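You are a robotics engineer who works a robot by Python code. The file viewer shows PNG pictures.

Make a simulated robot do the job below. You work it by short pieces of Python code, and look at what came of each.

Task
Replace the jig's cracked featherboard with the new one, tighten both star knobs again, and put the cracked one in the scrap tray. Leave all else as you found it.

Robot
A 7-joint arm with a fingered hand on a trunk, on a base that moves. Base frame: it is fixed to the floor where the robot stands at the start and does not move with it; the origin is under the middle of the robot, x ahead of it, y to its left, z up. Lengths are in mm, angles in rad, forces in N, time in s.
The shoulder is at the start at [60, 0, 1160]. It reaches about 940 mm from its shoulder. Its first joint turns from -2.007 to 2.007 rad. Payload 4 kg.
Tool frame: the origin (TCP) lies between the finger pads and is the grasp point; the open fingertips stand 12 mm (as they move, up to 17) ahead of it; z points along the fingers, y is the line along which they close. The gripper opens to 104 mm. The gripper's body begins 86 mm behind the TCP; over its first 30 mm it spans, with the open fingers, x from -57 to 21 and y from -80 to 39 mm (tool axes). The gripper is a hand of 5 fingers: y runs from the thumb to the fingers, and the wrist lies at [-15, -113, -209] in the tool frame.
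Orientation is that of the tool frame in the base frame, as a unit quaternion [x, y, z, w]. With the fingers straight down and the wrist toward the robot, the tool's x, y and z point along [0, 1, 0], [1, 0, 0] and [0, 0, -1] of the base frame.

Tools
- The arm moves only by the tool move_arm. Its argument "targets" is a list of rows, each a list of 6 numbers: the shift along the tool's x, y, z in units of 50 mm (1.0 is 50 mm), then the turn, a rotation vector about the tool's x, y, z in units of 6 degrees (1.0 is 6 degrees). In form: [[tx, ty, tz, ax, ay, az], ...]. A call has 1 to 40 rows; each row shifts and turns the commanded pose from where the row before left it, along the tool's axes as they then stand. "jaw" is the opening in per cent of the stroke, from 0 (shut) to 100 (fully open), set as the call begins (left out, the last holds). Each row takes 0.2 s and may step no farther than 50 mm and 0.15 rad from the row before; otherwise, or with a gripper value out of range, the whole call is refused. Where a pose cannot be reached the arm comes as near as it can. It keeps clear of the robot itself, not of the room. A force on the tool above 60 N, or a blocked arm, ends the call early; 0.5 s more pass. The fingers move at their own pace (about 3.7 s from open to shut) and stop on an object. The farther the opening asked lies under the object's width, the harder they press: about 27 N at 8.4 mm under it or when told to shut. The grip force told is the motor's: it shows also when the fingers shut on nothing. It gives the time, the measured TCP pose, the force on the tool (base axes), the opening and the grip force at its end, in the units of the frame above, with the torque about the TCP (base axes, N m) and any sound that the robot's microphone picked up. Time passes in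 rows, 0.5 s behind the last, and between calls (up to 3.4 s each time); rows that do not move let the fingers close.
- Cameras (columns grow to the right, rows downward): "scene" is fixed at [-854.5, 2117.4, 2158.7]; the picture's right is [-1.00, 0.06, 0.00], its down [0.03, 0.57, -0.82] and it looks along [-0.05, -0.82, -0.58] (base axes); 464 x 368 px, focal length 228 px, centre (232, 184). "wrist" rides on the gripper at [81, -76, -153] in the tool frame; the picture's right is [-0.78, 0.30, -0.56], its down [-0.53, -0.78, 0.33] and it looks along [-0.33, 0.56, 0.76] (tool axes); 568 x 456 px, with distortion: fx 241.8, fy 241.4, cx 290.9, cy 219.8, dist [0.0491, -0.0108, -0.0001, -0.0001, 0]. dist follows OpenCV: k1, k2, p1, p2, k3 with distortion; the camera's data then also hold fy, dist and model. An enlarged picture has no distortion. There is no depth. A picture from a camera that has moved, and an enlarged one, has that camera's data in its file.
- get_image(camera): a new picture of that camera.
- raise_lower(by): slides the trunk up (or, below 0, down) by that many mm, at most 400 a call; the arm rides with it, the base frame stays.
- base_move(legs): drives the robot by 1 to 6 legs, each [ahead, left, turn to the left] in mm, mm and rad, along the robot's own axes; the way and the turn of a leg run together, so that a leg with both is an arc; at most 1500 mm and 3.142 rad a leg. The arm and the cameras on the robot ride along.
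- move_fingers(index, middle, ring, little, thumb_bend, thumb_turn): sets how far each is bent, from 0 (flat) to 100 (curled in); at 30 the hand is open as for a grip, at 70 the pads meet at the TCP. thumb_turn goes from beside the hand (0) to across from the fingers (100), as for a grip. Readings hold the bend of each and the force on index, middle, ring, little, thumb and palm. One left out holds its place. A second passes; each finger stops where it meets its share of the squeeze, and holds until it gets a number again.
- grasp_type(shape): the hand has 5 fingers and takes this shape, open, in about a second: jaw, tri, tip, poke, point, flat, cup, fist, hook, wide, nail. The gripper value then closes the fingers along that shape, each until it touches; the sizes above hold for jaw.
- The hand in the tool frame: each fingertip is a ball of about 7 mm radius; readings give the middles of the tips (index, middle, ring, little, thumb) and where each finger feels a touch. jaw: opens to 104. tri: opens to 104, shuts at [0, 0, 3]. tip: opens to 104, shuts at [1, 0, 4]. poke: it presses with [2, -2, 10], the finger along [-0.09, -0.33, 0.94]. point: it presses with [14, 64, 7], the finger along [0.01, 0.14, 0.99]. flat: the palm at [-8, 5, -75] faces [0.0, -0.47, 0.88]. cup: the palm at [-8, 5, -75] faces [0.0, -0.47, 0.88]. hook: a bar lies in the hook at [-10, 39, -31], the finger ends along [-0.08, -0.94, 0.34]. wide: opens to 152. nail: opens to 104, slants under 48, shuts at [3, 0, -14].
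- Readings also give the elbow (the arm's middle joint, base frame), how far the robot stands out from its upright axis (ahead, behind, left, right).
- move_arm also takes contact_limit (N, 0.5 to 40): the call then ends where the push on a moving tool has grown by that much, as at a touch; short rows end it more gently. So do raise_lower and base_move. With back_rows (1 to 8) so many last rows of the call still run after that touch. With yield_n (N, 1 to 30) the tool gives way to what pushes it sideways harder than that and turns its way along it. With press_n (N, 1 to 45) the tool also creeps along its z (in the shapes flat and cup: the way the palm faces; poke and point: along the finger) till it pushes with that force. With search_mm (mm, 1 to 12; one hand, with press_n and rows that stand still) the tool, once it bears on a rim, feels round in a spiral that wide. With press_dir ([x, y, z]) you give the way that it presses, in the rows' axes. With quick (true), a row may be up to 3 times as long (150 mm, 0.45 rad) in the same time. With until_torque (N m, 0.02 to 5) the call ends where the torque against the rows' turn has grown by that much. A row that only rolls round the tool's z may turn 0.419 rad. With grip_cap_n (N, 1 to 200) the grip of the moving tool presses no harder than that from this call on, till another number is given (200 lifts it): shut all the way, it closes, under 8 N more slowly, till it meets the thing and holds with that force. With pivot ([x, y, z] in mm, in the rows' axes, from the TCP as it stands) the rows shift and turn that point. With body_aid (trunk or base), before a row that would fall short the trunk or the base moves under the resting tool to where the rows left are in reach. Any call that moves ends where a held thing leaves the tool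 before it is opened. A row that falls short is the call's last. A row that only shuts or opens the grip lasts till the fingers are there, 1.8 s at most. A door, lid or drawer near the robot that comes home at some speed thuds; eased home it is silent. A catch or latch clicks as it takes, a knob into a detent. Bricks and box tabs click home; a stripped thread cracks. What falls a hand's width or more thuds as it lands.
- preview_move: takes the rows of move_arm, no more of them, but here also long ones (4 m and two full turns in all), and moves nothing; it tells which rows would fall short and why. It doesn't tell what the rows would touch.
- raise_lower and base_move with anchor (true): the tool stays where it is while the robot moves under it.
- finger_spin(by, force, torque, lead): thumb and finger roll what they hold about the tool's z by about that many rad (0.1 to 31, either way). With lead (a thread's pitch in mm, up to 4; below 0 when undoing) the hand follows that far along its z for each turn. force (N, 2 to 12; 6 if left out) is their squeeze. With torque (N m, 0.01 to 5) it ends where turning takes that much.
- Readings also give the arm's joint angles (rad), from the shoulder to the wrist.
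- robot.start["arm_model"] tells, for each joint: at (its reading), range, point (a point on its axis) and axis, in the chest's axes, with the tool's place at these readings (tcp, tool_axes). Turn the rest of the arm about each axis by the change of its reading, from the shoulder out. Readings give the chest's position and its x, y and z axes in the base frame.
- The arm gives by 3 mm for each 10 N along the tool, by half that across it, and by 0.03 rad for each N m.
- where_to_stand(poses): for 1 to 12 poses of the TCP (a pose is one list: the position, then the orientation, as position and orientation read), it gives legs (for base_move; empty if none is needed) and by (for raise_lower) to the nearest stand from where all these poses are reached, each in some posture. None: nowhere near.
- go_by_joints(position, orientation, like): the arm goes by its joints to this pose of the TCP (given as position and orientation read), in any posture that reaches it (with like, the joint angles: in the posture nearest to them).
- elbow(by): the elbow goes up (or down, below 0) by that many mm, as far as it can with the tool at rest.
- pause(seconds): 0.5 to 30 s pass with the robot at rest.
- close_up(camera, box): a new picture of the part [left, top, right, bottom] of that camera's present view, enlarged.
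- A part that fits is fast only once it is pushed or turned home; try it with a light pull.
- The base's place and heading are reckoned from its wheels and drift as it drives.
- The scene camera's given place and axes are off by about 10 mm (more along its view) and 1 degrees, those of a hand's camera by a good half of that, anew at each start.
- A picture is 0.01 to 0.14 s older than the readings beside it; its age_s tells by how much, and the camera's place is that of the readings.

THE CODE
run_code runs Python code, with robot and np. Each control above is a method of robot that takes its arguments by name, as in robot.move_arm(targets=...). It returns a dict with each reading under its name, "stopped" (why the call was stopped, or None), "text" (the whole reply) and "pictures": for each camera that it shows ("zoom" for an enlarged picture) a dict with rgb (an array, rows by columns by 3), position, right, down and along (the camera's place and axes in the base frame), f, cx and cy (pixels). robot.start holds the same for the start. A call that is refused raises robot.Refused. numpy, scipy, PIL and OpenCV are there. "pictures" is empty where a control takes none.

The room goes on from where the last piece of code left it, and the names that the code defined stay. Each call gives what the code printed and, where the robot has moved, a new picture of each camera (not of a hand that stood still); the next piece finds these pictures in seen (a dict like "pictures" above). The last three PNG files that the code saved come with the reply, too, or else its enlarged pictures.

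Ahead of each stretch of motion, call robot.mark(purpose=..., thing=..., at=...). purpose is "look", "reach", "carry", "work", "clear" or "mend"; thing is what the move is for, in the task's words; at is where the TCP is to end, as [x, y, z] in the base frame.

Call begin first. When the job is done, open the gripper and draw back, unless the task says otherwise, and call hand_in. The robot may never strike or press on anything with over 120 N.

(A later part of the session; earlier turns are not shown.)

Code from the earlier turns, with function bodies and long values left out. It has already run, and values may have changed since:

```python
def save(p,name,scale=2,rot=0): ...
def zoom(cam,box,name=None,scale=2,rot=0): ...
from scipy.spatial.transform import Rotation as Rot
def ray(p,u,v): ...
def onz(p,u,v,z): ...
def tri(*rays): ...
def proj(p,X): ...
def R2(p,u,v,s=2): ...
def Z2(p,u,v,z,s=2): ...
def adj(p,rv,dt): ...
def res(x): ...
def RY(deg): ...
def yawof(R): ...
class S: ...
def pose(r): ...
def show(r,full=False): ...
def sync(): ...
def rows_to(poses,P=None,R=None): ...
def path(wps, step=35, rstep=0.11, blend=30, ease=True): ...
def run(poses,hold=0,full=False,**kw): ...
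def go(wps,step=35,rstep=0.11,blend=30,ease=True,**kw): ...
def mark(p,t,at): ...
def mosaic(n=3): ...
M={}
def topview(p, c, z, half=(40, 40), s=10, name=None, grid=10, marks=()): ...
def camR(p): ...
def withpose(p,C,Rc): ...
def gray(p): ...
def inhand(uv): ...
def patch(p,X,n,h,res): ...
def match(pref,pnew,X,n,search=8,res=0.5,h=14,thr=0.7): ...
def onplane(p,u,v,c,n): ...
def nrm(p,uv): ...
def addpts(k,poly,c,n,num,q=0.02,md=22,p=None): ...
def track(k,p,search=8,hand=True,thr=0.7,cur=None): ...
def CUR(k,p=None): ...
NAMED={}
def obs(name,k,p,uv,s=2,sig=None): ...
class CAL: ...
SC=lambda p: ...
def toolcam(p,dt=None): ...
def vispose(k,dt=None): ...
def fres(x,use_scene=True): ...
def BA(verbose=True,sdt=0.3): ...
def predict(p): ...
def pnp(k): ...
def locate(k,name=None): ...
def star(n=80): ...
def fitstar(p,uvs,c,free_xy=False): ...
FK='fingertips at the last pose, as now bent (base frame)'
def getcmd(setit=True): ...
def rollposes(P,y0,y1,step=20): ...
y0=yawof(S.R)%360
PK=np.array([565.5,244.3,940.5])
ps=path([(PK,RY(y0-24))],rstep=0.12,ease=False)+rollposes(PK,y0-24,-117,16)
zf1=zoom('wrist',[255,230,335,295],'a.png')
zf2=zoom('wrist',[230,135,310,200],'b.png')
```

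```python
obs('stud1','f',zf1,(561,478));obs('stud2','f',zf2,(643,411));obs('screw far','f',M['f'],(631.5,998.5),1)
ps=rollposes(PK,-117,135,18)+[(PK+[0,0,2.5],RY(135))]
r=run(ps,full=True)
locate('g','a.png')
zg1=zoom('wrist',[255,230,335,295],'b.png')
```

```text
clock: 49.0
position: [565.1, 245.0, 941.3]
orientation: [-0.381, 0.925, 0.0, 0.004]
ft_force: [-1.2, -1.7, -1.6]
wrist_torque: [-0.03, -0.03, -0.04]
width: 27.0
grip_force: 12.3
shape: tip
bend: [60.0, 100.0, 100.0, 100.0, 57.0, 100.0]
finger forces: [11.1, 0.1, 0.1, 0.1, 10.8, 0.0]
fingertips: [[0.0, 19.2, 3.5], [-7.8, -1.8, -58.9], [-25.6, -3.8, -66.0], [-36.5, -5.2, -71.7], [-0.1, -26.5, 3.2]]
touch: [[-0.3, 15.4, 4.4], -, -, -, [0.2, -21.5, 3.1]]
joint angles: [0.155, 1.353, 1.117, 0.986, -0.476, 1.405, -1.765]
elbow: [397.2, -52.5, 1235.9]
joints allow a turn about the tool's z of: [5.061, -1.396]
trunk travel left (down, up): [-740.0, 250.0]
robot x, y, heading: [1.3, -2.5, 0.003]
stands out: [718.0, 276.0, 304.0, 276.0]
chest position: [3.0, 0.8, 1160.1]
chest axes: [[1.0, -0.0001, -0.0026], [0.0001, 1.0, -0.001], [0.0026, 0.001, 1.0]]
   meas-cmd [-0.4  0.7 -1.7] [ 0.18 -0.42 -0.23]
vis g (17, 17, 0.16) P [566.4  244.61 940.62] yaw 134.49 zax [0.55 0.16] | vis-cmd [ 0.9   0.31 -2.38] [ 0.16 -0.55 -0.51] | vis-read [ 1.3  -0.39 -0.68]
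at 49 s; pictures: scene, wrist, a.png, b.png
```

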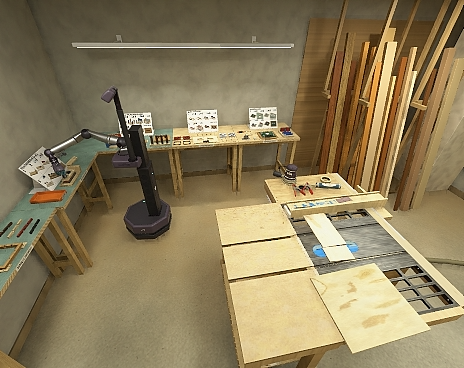

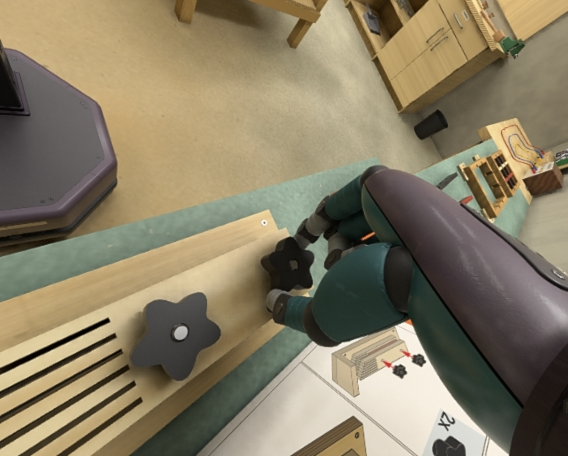

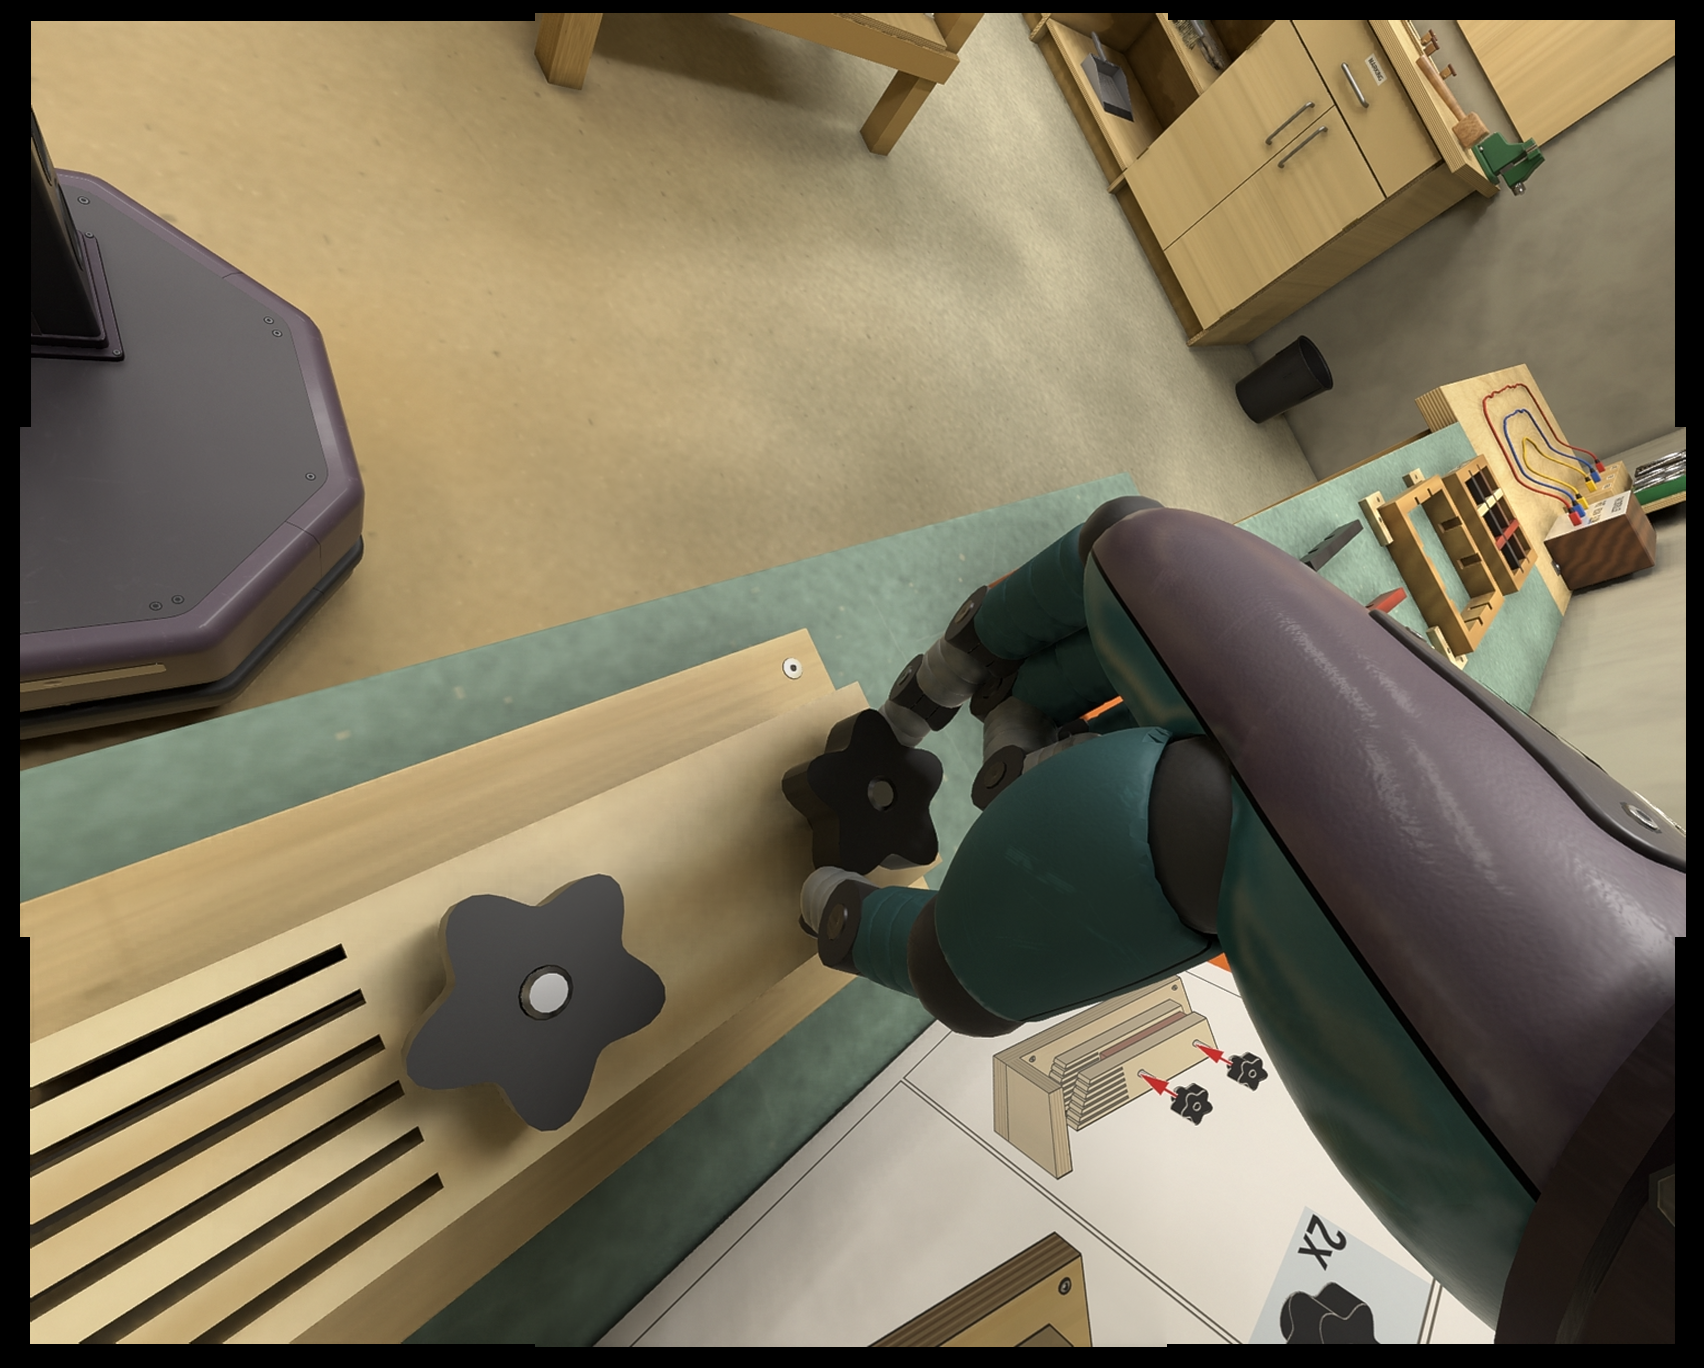

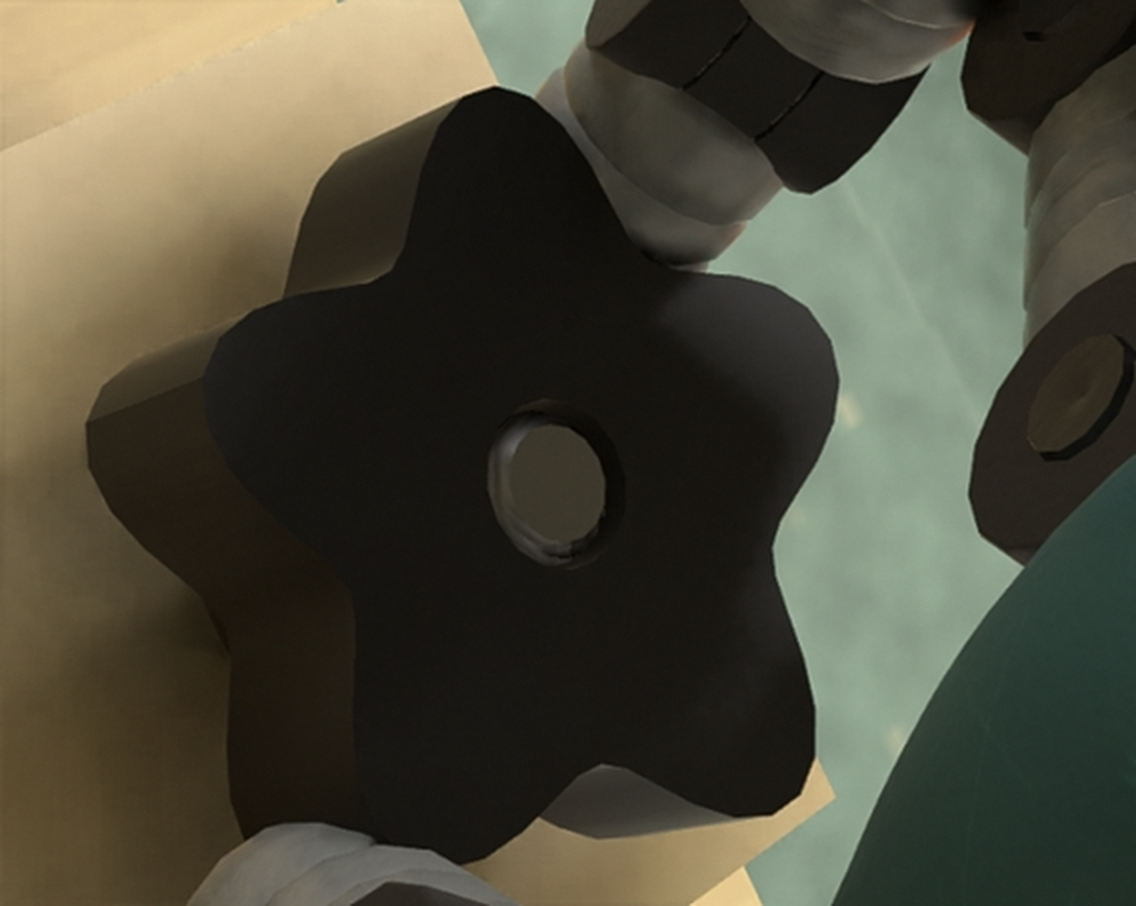

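```python
zg2=zoom('wrist',[130,285,230,380])
obs('stud1','g',zg1,(558,482));obs('stud2','g',M['g'],(548,992.5),1);obs('screw near','g',M['g'],(792.5,668),1)
BA(2,sdt=1.0)
def stroke_undo(PK,y0=-117,y1=135,pull=3.5,cur=None):
    cur=yawof(S.R) if cur is None else cur
    run([(PK,RY(cur))],jaw=54)
    run(rollposes(PK,cur,y0,20))
    r=run([],hold=1,jaw=0,grip_cap_n=12);print(r.get('touch'))
    r=run(rollposes(PK,y0,y1,18)+[(PK+[0,0,pull],RY(y1))]);print(r.get('touch'))
    return r
def show(r,full=False):
    S.last=r;S.log.append(r)
    P,R=pose(r)
    if full: print(r['text'])
    else:
        known=('clock','position','orientation','ft_force','mean force','wrist_torque','width','grip_force','shape','bend','finger forces','fingertips','touch','joint angles','elbow','joints allow','trunk travel','robot x','stands out','chest ')
        print('t',r['clock'],'P',P,'yaw %.1f'%yawof(R),'F',r.get('mean force',r['ft_force']),'T',r['wrist_torque'],'w',r['width'],'g',r['grip_force'],'ff',r['finger forces'],'d',P-S.P,r['stopped'] or '',[l for l in r['text'].splitlines() if not l.startswith(known)] or '')
class Stop(Exception): pass
def run(poses,hold=0,full=False,ok=False,**kw):
    rows=rows_to(poses)+[[0]*6]*hold
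    rows=[[0.0 if abs(v)<1e-9 else v for v in row] for row in rows]
    r=robot.move_arm(targets=rows,**kw)
    if poses: S.P,S.R=poses[-1]
    show(r,full)
    if r['stopped'] and not ok: raise Stop(r['text'])
    return r
PK=np.array([565.5,244.0,942.0])
mark('work','first star knob',PK)
r=stroke_undo(PK)
locate('h')
zh1=zoom('wrist',[255,230,335,295],'b.png')
```

```text
it 5 mount [-14.36   0.81  -0.67  -2.35   6.42   9.04] bench z 858.47 pp [-0.38 -0.32]
a 150 med 0.14 [-14.97   1.4   -0.9    6.63  -2.42  -8.86] [ 1.16 -0.97  0.35]
b 141 med 0.20 [-15.5    0.9   -2.39   6.06  -0.93  -9.19] [ 0.7   0.96 -0.96]
0 63 med 0.21 [-14.43   1.55  -0.27   6.87  -2.19  -8.65] [-0.96 -0.63 -0.45]
c 95 med 0.18 [-13.66   0.03  -1.44   6.8   -1.21  -7.62] [ 0.05 -0.51  1.07]
d 97 med 0.18 [-14.05  -0.07   0.49   7.24  -0.75  -9.18] [-1.46 -0.22 -1.39]
e 15 med 0.19 [-15.01   0.59  -0.11  -6.83   1.32  -7.97] [ 0.6  -1.37 -0.73]
f 42 med 0.21 [-11.25  -0.93  -2.16  -6.3   -4.01  -9.38] [ 0.98 -0.44 -0.85]
g 20 med 0.28 [-16.61   3.08   1.41  -3.06   7.19  -8.8 ] [ 1.24 -1.07 -0.53]
S 19 med 0.57 [ -7.12  17.91 -12.62  -1.06   5.36  -1.65] 
stud1 [565.56 243.64 943.65]
screw far [603.68 285.61 876.53]
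screw near [518.24 275.24 876.7 ]
base c [614.66 299.23 874.34]
base c2 [505.09 285.87 874.48]
top c [534.73 264.94 921.86]
top c2 [590.07 271.72 921.54]
top cb [534.74 264.86 905.86]
low cb [534.71 264.99 877.29]
low c2 [590.4  271.58 890.94]
screw3 [544.22  64.36 876.52]
fence c [536.48  30.48 934.33]
bench corner [439.09 579.42 858.67]
sheet foot [830.92 398.38 860.67]
x1 [720.98 275.62 982.99]
x2 [643.07 366.57 870.75]
x3 [655.68 267.38 871.24]
sheet TR [ 840.12  -23.83 1123.7 ]
stud2 [575.22 164.13 943.32]
t 49.8 P [564.8 244.4 942.9] yaw 134.8 F [1.1, 0.1, -0.2] T [0.02, -0.02, -0.03] w 48.0 g 0.1 ff [0.0, 0.0, 0.0, 0.0, 0.0, 0.0] d [-0.7  0.4  0.9]  
t 53.8 P [565.2 243.9 942.7] yaw -116.8 F [0.5, -0.4, -0.3] T [-0.02, 0.01, 0.04] w 56.8 g 0.0 ff [0.0, 0.0, 0.0, 0.1, 0.0, 0.0] d [-0.3 -0.1  0.7]  
t 56.1 P [565.  244.2 943.2] yaw -116.8 F [0.13, -0.36, -0.06] T [-0.05, 0.01, -0.03] w 33.6 g 6.9 ff [5.9, 0.0, 0.0, 0.0, 4.8, 0.1] d [-0.5  0.2  1.2]  
[[-1.2, 21.2, 3.4], None, None, None, [-1.6, -15.9, 2.6]]
t 60.1 P [564.3 244.3 943.2] yaw 135.0 F [-3.9, -1.7, -5.6] T [0.0, 0.0, -0.02] w 31.2 g 11.6 ff [10.5, 0.0, 0.0, 0.0, 11.6, 0.1] d [-1.2  0.3 -2.3]  
[[-1.4, 20.0, 3.6], None, None, None, [-0.1, -15.8, 2.3]]
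vis h (17, 17, 0.05) P [565.18 243.37 942.16] yaw 134.76 zax [-0.08 -0.12] | vis-cmd [-0.32 -0.63 -3.34] [-0.13  0.08 -0.24] | vis-read [ 0.88 -0.93 -1.04]
at 60 s; pictures: scene, wrist, b.png
```

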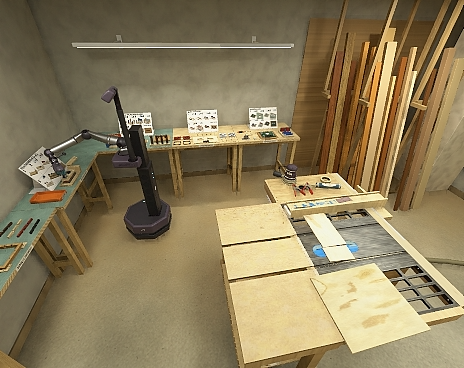

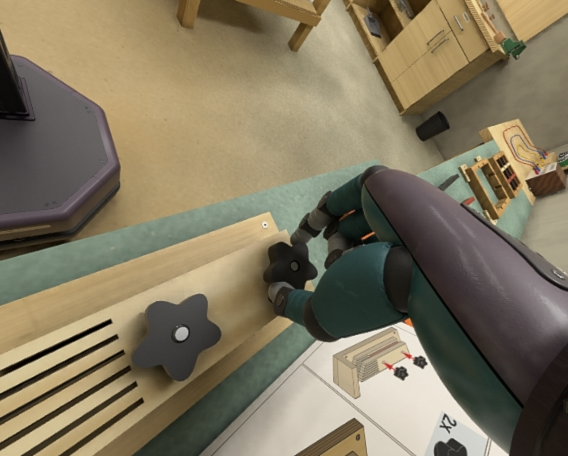

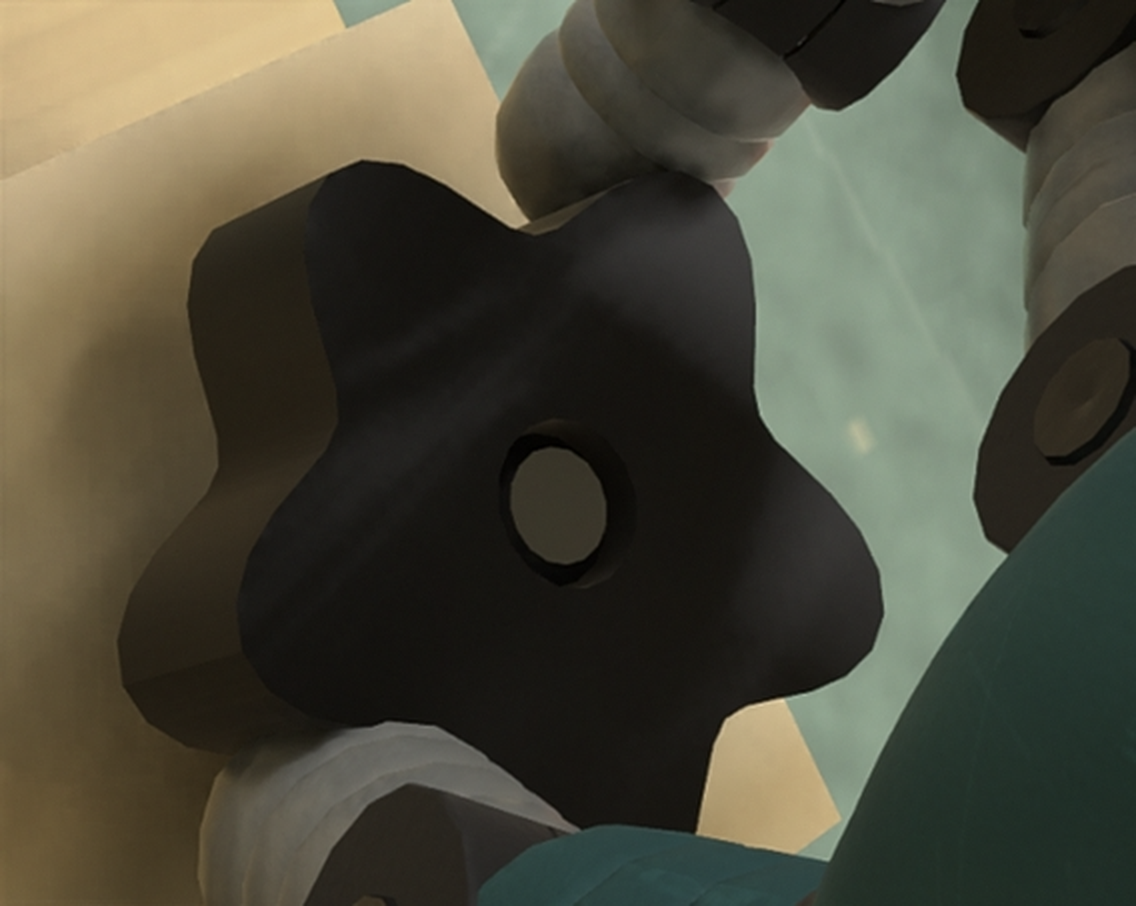

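```python
n1=2
for i in range(3):
    PK=PK+[0,0,0.875]
    r=stroke_undo(PK);n1+=1
    if r['ft_force'][2]>-2.5: break
print(n1)
locate('h')
zh1=zoom('wrist',[255,230,335,295],'a.png');zoom('scene',[53,165,73,181],'b.png')
```

```text
t 61.6 P [565.2 243.4 942.8] yaw 135.0 F [-0.2, -0.8, -0.1] T [0.01, 0.02, 0.01] w 56.9 g 0.1 ff [0.0, 0.0, 0.1, 0.0, 0.0, 0.1] d [-0.3  -0.6  -0.08]  
t 66.4 P [564.4 244.1 941.7] yaw -116.8 F [0.1, -0.8, -0.4] T [0.03, -0.05, 0.03] w 56.9 g 0.2 ff [0.0, 0.0, 0.0, 0.0, 0.0, 0.0] d [-1.1   0.1  -1.17]  
t 68.5 P [564.  245.1 942.2] yaw -116.8 F [-0.57, 0.85, 0.15] T [-0.03, 0.01, -0.02] w 31.2 g 12.5 ff [10.0, 0.0, 0.1, 0.0, 10.4, 0.1] d [-1.5   1.1  -0.67]  
[[2.1, 15.7, 4.0], None, None, None, [0.9, -19.6, 2.8]]
t 72.5 P [566.8 245.1 944.2] yaw 135.0 F [2.3, -0.7, -5.1] T [-0.01, 0.01, -0.03] w 29.6 g 11.8 ff [10.2, 0.0, 0.0, 0.0, 10.3, 0.1] d [ 1.3   1.1  -2.17]  
[[1.4, 16.4, 4.6], None, None, None, [2.1, -20.3, 2.9]]
t 73.5 P [566.1 244.  943.1] yaw 134.9 F [-0.8, 1.0, 0.8] T [-0.01, 0.05, -0.02] w 54.7 g 0.0 ff [0.0, 0.1, 0.1, 0.0, 0.0, 0.0] d [ 0.6   0.   -0.65]  
t 77.5 P [565.4 243.1 944. ] yaw -117.2 F [0.2, 0.4, 0.6] T [-0.02, 0.01, -0.02] w 57.5 g 0.0 ff [0.0, 0.0, 0.1, 0.0, 0.0, 0.0] d [-0.1  -0.9   0.25]  
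t 79.6 P [565.4 242.7 943.5] yaw -117.2 F [0.03, -0.53, -0.07] T [-0.01, -0.03, -0.01] w 32.1 g 5.1 ff [6.0, 0.0, 0.0, 0.0, 5.1, 0.0] d [-0.1  -1.3  -0.25]  
[[-0.7, 18.8, 4.4], None, None, None, [-2.5, -16.9, 2.5]]
t 83.6 P [563.1 241.6 945.3] yaw 134.8 F [-7.0, -5.3, -5.7] T [0.02, 0.04, -0.01] w 25.1 g 11.6 ff [12.0, 0.0, 0.0, 0.0, 13.1, 0.1] d [-2.4  -2.4  -1.95]  
[[-1.2, 14.5, 3.5], None, None, None, [0.2, -14.7, 2.1]]
t 84.4 P [567.  245.3 944.3] yaw 134.9 F [-0.1, 0.5, -0.1] T [-0.03, -0.01, 0.02] w 44.1 g 0.1 ff [0.0, 0.1, 0.0, 0.0, 0.0, 0.0] d [ 1.5   1.3  -0.33]  
t 88.4 P [566.  242.3 945.8] yaw -117.1 F [-0.5, -0.6, -0.3] T [0.0, -0.01, -0.02] w 56.9 g 0.0 ff [0.0, 0.0, 0.0, 0.0, 0.0, 0.0] d [ 0.5  -1.7   1.17]  
t 90.3 P [564.8 242.8 945.3] yaw -116.9 F [-0.48, -0.09, 0.35] T [-0.02, 0.02, 0.01] w 35.0 g 6.4 ff [6.0, 0.0, 0.0, 0.0, 4.7, 0.0] d [-0.7  -1.2   0.67]  
[[1.5, 20.6, 4.8], None, None, None, [2.9, -20.2, 3.1]]
t 94.5 P [565.3 244.3 947.5] yaw 135.3 F [0.2, 4.0, -1.0] T [0.02, 0.0, 0.01] w 31.2 g 12.2 ff [11.6, 0.0, 0.0, 0.0, 9.6, 0.0] d [-0.2   0.3  -0.62]  
[[1.2, 18.6, 4.0], None, None, None, [0.8, -14.9, 2.6]]
5
vis h (19, 18, 0.1) P [566.13 244.87 947.04] yaw 135.27 zax [-0.31  0.36] | vis-cmd [ 0.63  0.87 -1.09] [0.36 0.31 0.27] | vis-read [ 0.83  0.57 -0.46]
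at 95 s; pictures: scene, wrist, a.png, b.png
```

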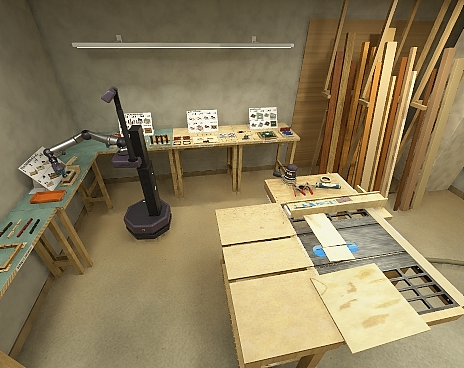

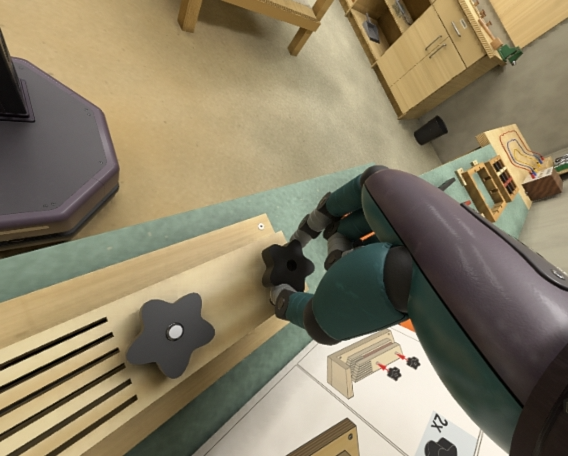

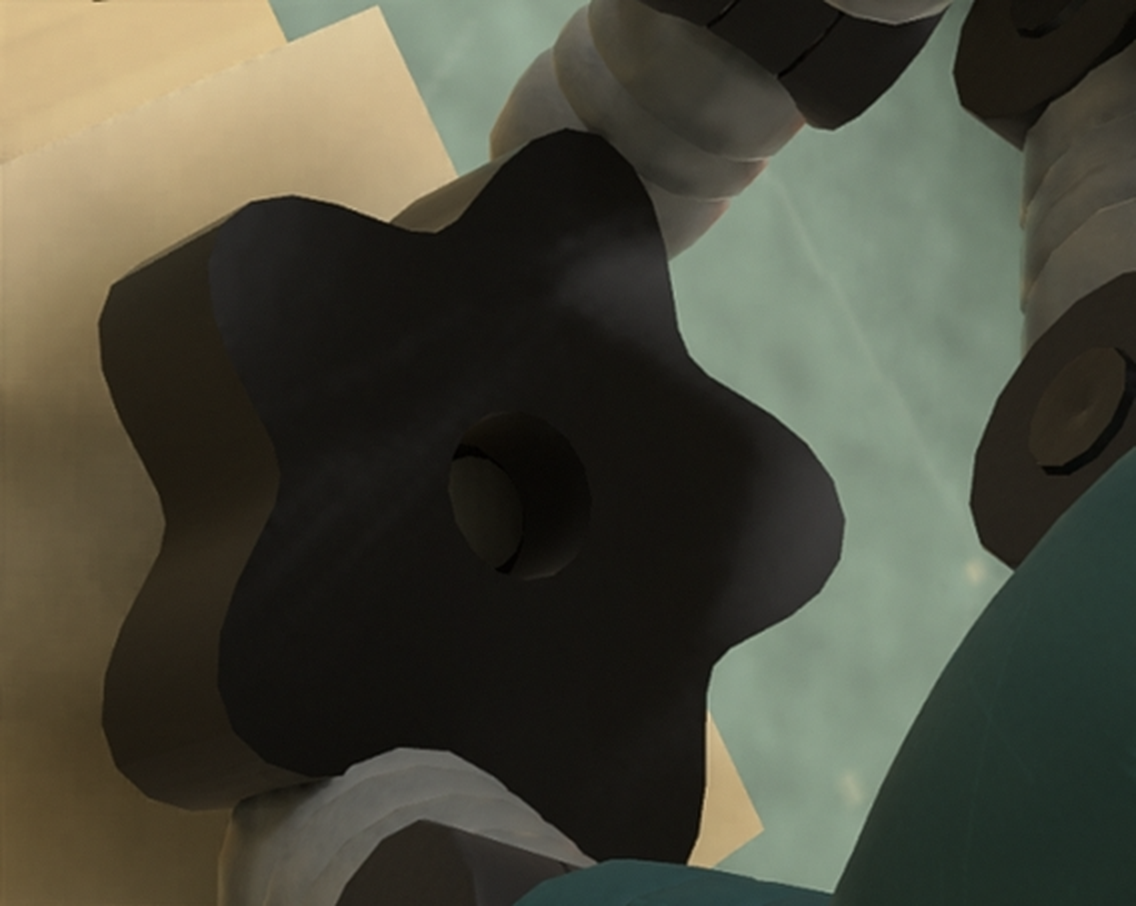

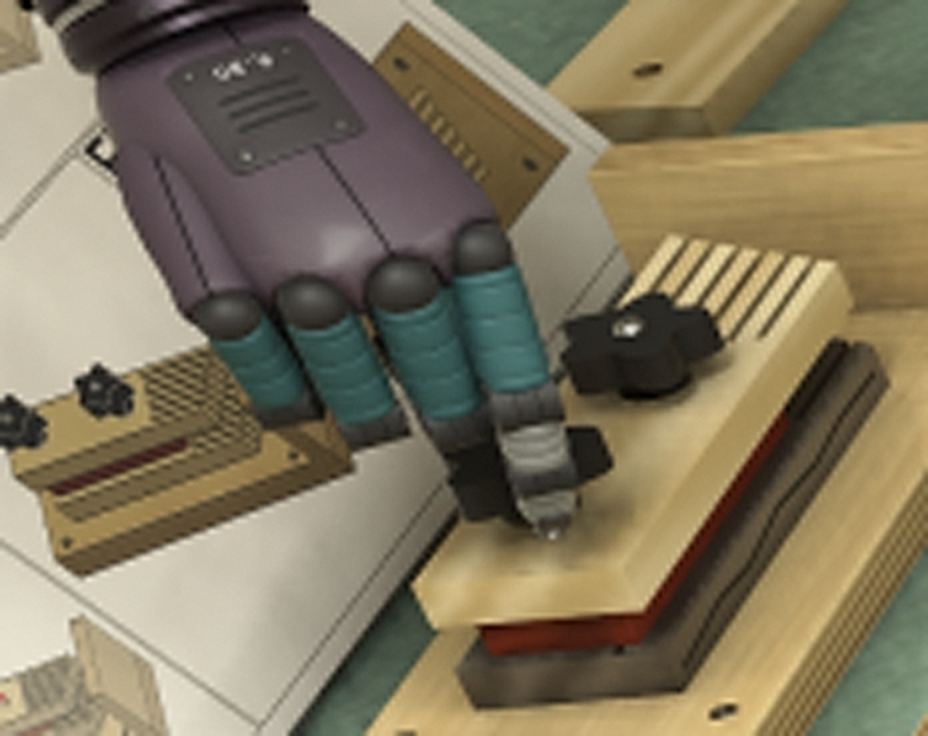

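```python
s1=NAMED['stud1']['X'].copy();s2=NAMED['stud2']['X'].copy()
print(fitstar(CUR('h',zh1),[(567,128),(600,135),(635,170),(660,225),(680,335),(710,375),(790,425),(835,485),(845,522),(820,590),(730,648),(710,690),(700,830),(270,765),(220,690),(280,470),(210,260),(290,195),(435,232),(530,142)],s1[:2]))
mark('carry','first star knob',[540,345,873])
r=go([(S.P+[0,-0.5,26],S.R)],step=7,contact_limit=8,ok=True)
locate('h')
zh1=zoom('wrist',[255,230,335,295],'a.png');zoom('scene',[53,165,73,181],'b.png')
```

```text
(array([947.84,  -2.01,  17.79,   3.49,  -0.  ,   0.  ]), np.float64(0.41309768684063997))
t 96.4 P [565.  242.7 973.9] yaw 134.8 F [-0.3, 0.5, -0.5] T [0.02, 0.01, -0.01] w 33.1 g 5.8 ff [3.7, 0.0, 0.1, 0.1, 5.4, 0.0] d [-0.5  -0.8  -0.23]  
vis h (21, 19, 0.09) P [565.86 242.97 973.38] yaw 134.92 zax [-0.3   0.13] | vis-cmd [ 0.36 -0.53 -0.75] [ 0.13  0.3  -0.08] | vis-read [ 0.86  0.27 -0.52]
at 96 s; pictures: scene, wrist, a.png, b.png
```

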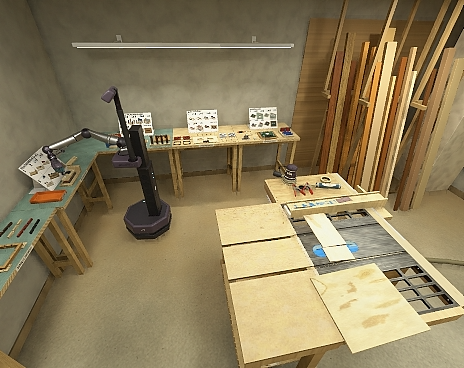

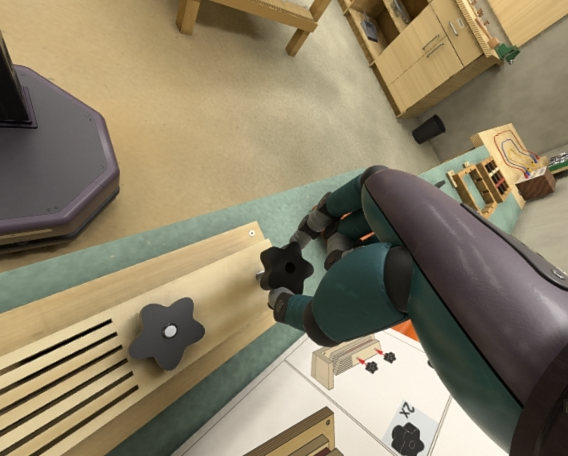

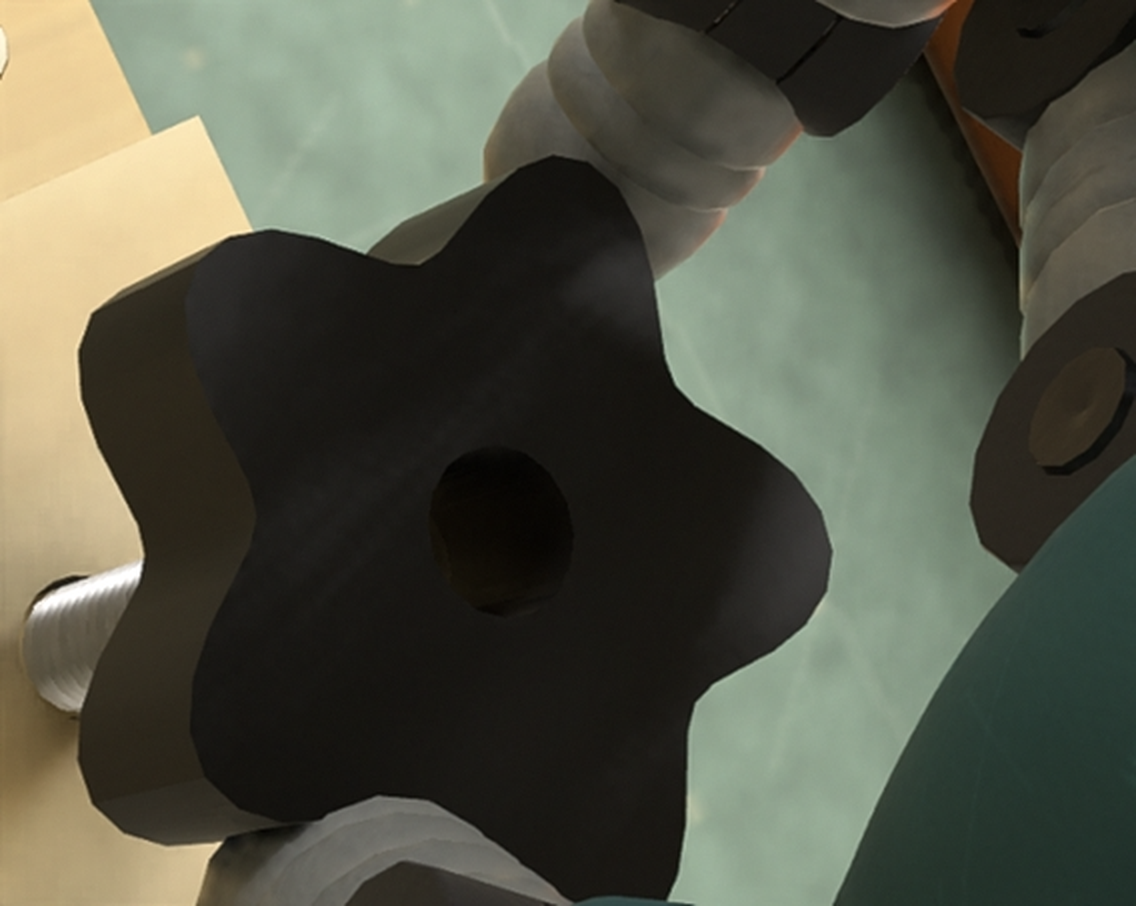

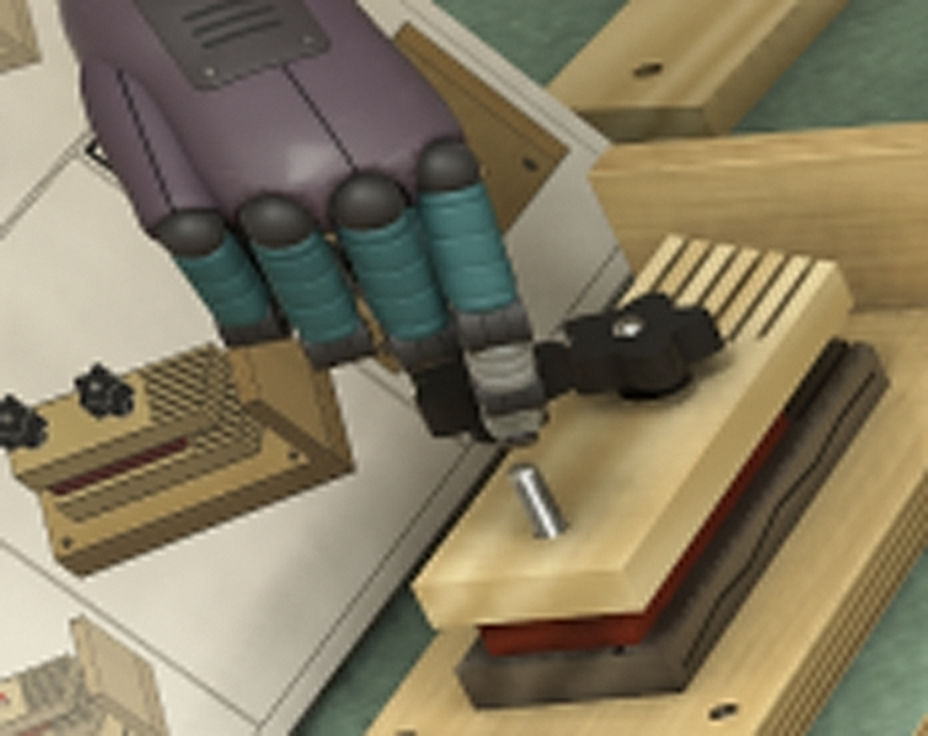

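```python
KP1=np.array([580,345.])
mark('carry','first star knob',[*KP1,877])
r=go([([575,325,975],RY(70)),([*KP1,930],RY(40)),([*KP1,883],RY(35))],step=25,rstep=0.13,jaw=0,grip_cap_n=10)
locate('i','b.png')
zi1=zoom('wrist',[255,230,335,295],'a.png')
```

```text
t 100.3 P [579.9 345.  883. ] yaw 35.2 F [-0.1, -0.2, -0.2] T [-0.02, 0.0, -0.01] w 30.7 g 10.1 ff [8.8, 0.0, 0.0, 0.0, 9.9, 0.0] d [-0.1  0.   0. ]  
vis i (31, 31, 0.18) P [579.48 344.76 883.15] yaw 35.15 zax [-0.05 -0.12] | vis-cmd [-0.52 -0.24  0.15] [-0.12  0.05  0.15] | vis-read [-0.42 -0.24  0.15]
at 100 s; pictures: scene, wrist, b.png, a.png
```

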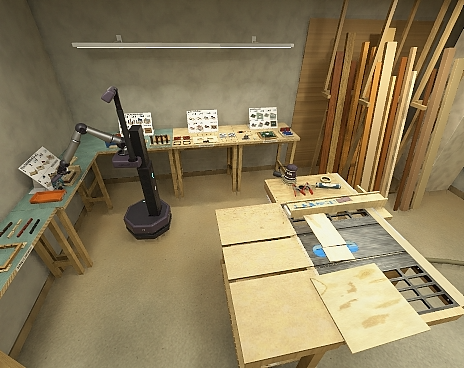

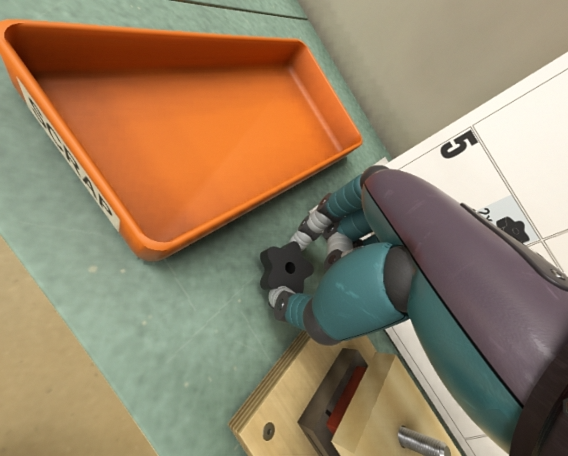

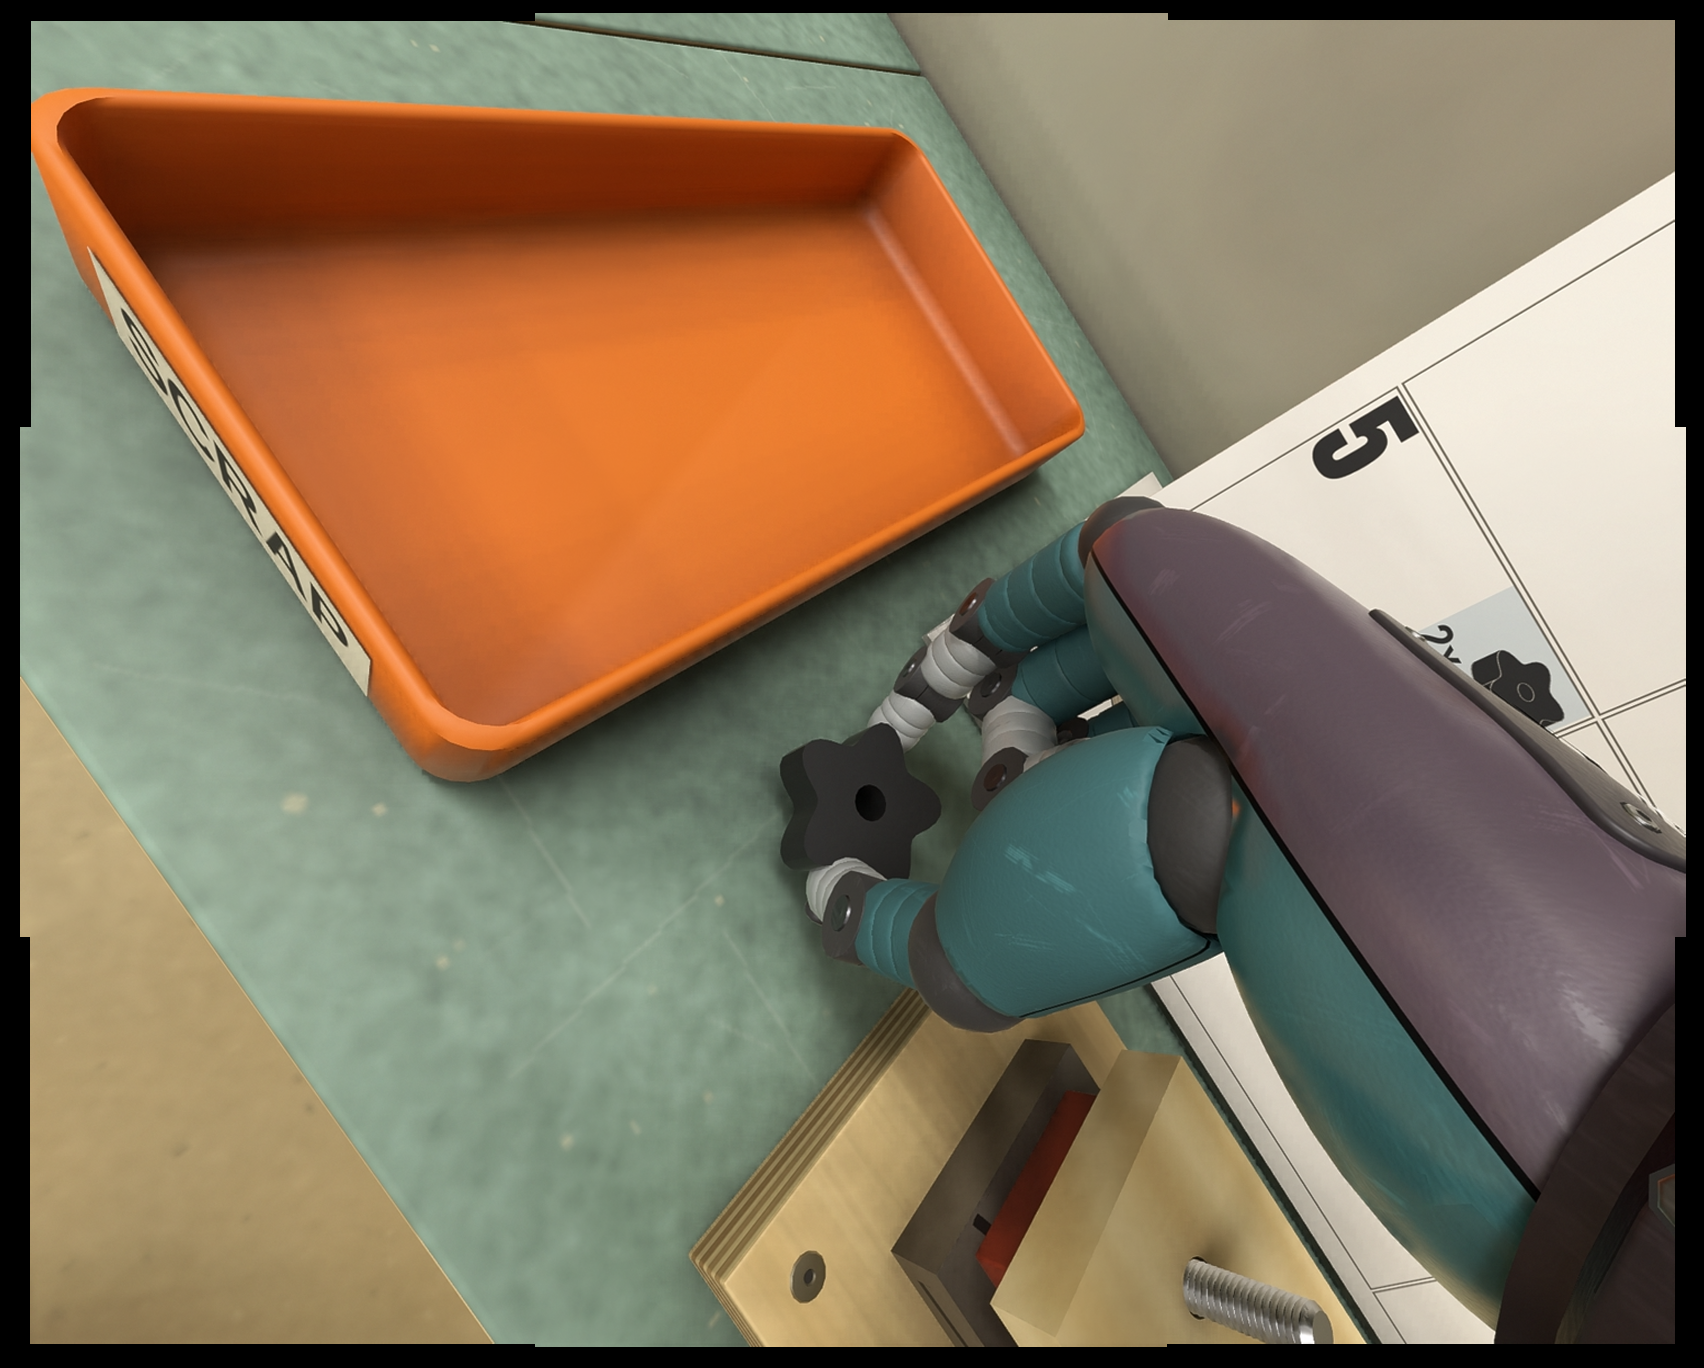

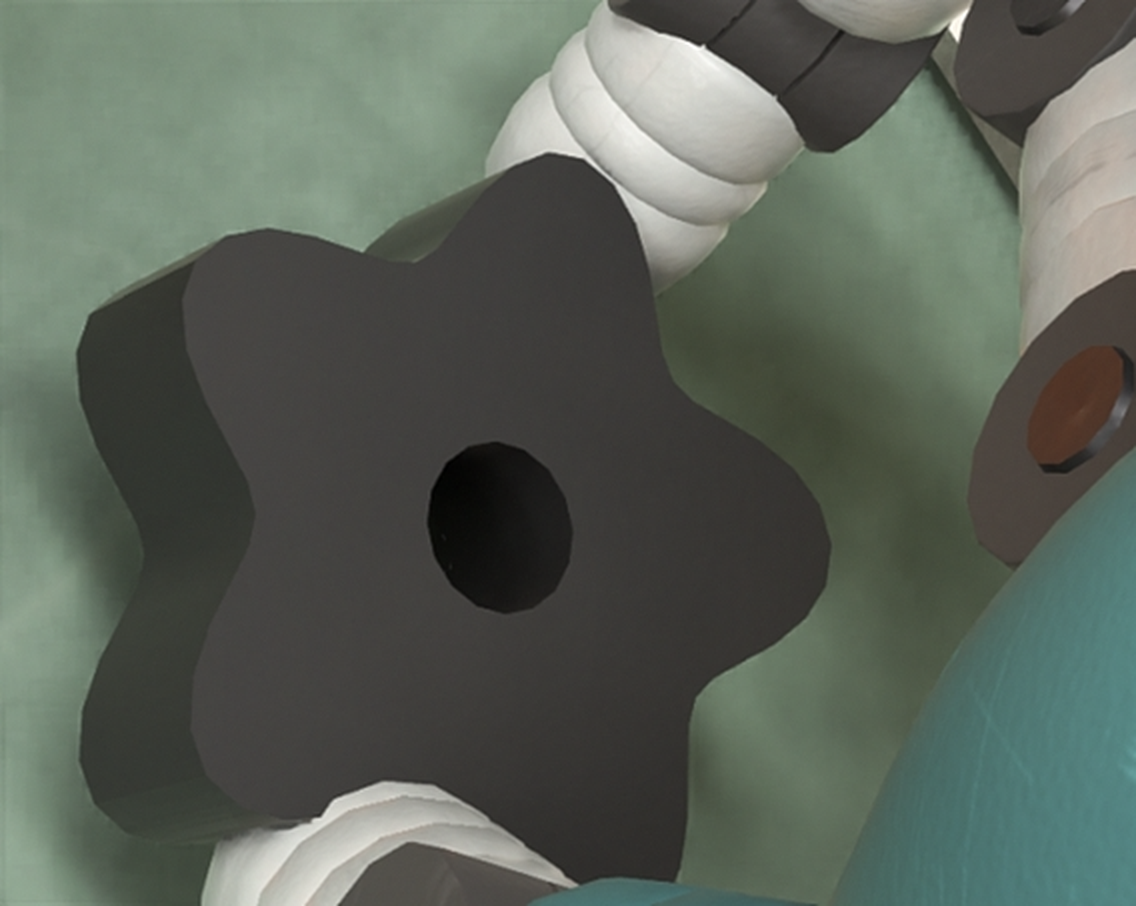

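```python
obs('screw near','i',M['i'],(808,1276.5),1);obs('top cb','i',M['i'],(990,1303),1);obs('low cb','i',M['i'],(891,1251),1);obs('low c2','i',M['i'],(1071,1044),1);obs('top c2','i',M['i'],(1181,1056),1);obs('top c','i',M['i'],(1055,1337),1)
r=go([([*KP1,876.3],RY(35))],step=2.5,hold=2)
print(r['touch'])
```

```text
t 101.8 P [579.7 343.5 877.6] yaw 35.2 F [-0.13, -0.51, 0.91] T [0.01, 0.03, 0.01] w 30.7 g 9.8 ff [8.9, 0.0, 0.1, 0.0, 10.1, 0.0] d [-0.3 -1.5  1.3]  
[[1.1, 16.6, 3.1], None, None, None, [1.7, -18.1, 2.5]]
at 102 s; pictures: scene, wrist
```

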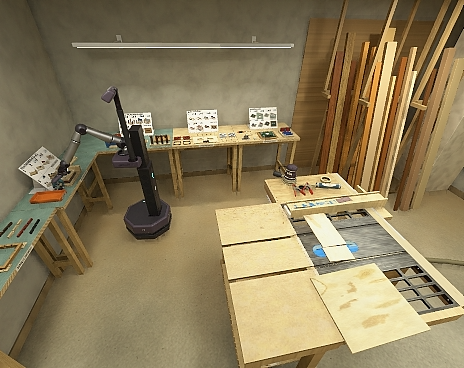

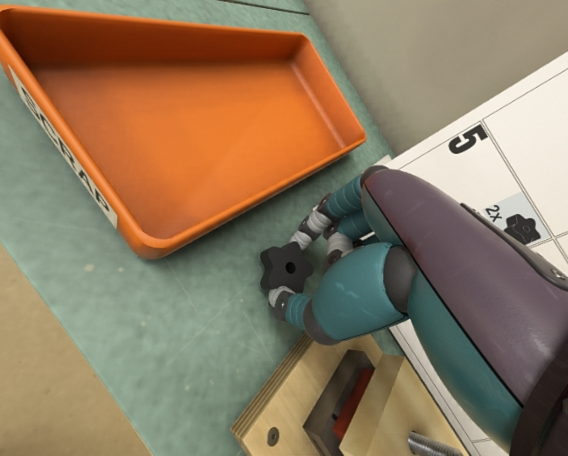

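```python
mark('clear','first star knob',[*KP1,930])
r=run([],hold=1,jaw=54)
locate('j');zj1=zoom('wrist',[255,230,335,295],'a.png')
K2=s2[:2].copy();PK=np.array([575.3,164.4,939.5])
mark('reach','second star knob',PK)
r=go([([*KP1,905],RY(33)),([578,335,975],RY(5)),([575.3,164.4,980],RY(-95)),(PK,RY(-118.8))],step=25,rstep=0.135,blend=25)
locate('k');zk1=zoom('wrist',[255,230,335,295],'b.png');print(r['joint angles'])
```

```text
t 103.5 P [580.9 344.2 877.7] yaw 35.2 F [0.0, -0.03, 0.29] T [0.01, 0.0, 0.02] w 56.5 g 0.0 ff [0.0, 0.0, 0.1, 0.0, 0.1, 0.0] d [ 0.9 -0.8  1.4]  
vis j (32, 32, 0.16) P [580.27 343.53 875.83] yaw 35.09 zax [-0.   -0.19] | vis-cmd [ 0.27 -1.47 -0.47] [-0.19  0.    0.09] | vis-read [-0.63 -0.67 -1.87]
t 108.6 P [574.6 165.1 939.4] yaw -118.9 F [0.0, 1.5, -0.6] T [0.0, -0.02, 0.0] w 56.5 g 0.0 ff [0.0, 0.0, 0.0, 0.0, 0.0, 0.0] d [-0.7  0.7 -0.1]  
vis k (1, 1, 0.0) P [574.83 164.82 939.93] yaw -118.87 zax [-0.07  0.03] | vis-cmd [-0.47  0.42  0.43] [ 0.03  0.07 -0.07] | vis-read [ 0.23 -0.28  0.53]
[-0.824, 1.253, -0.873, 0.988, 0.36, 1.609, 2.234]
at 109 s; pictures: scene, wrist, a.png, b.png
```

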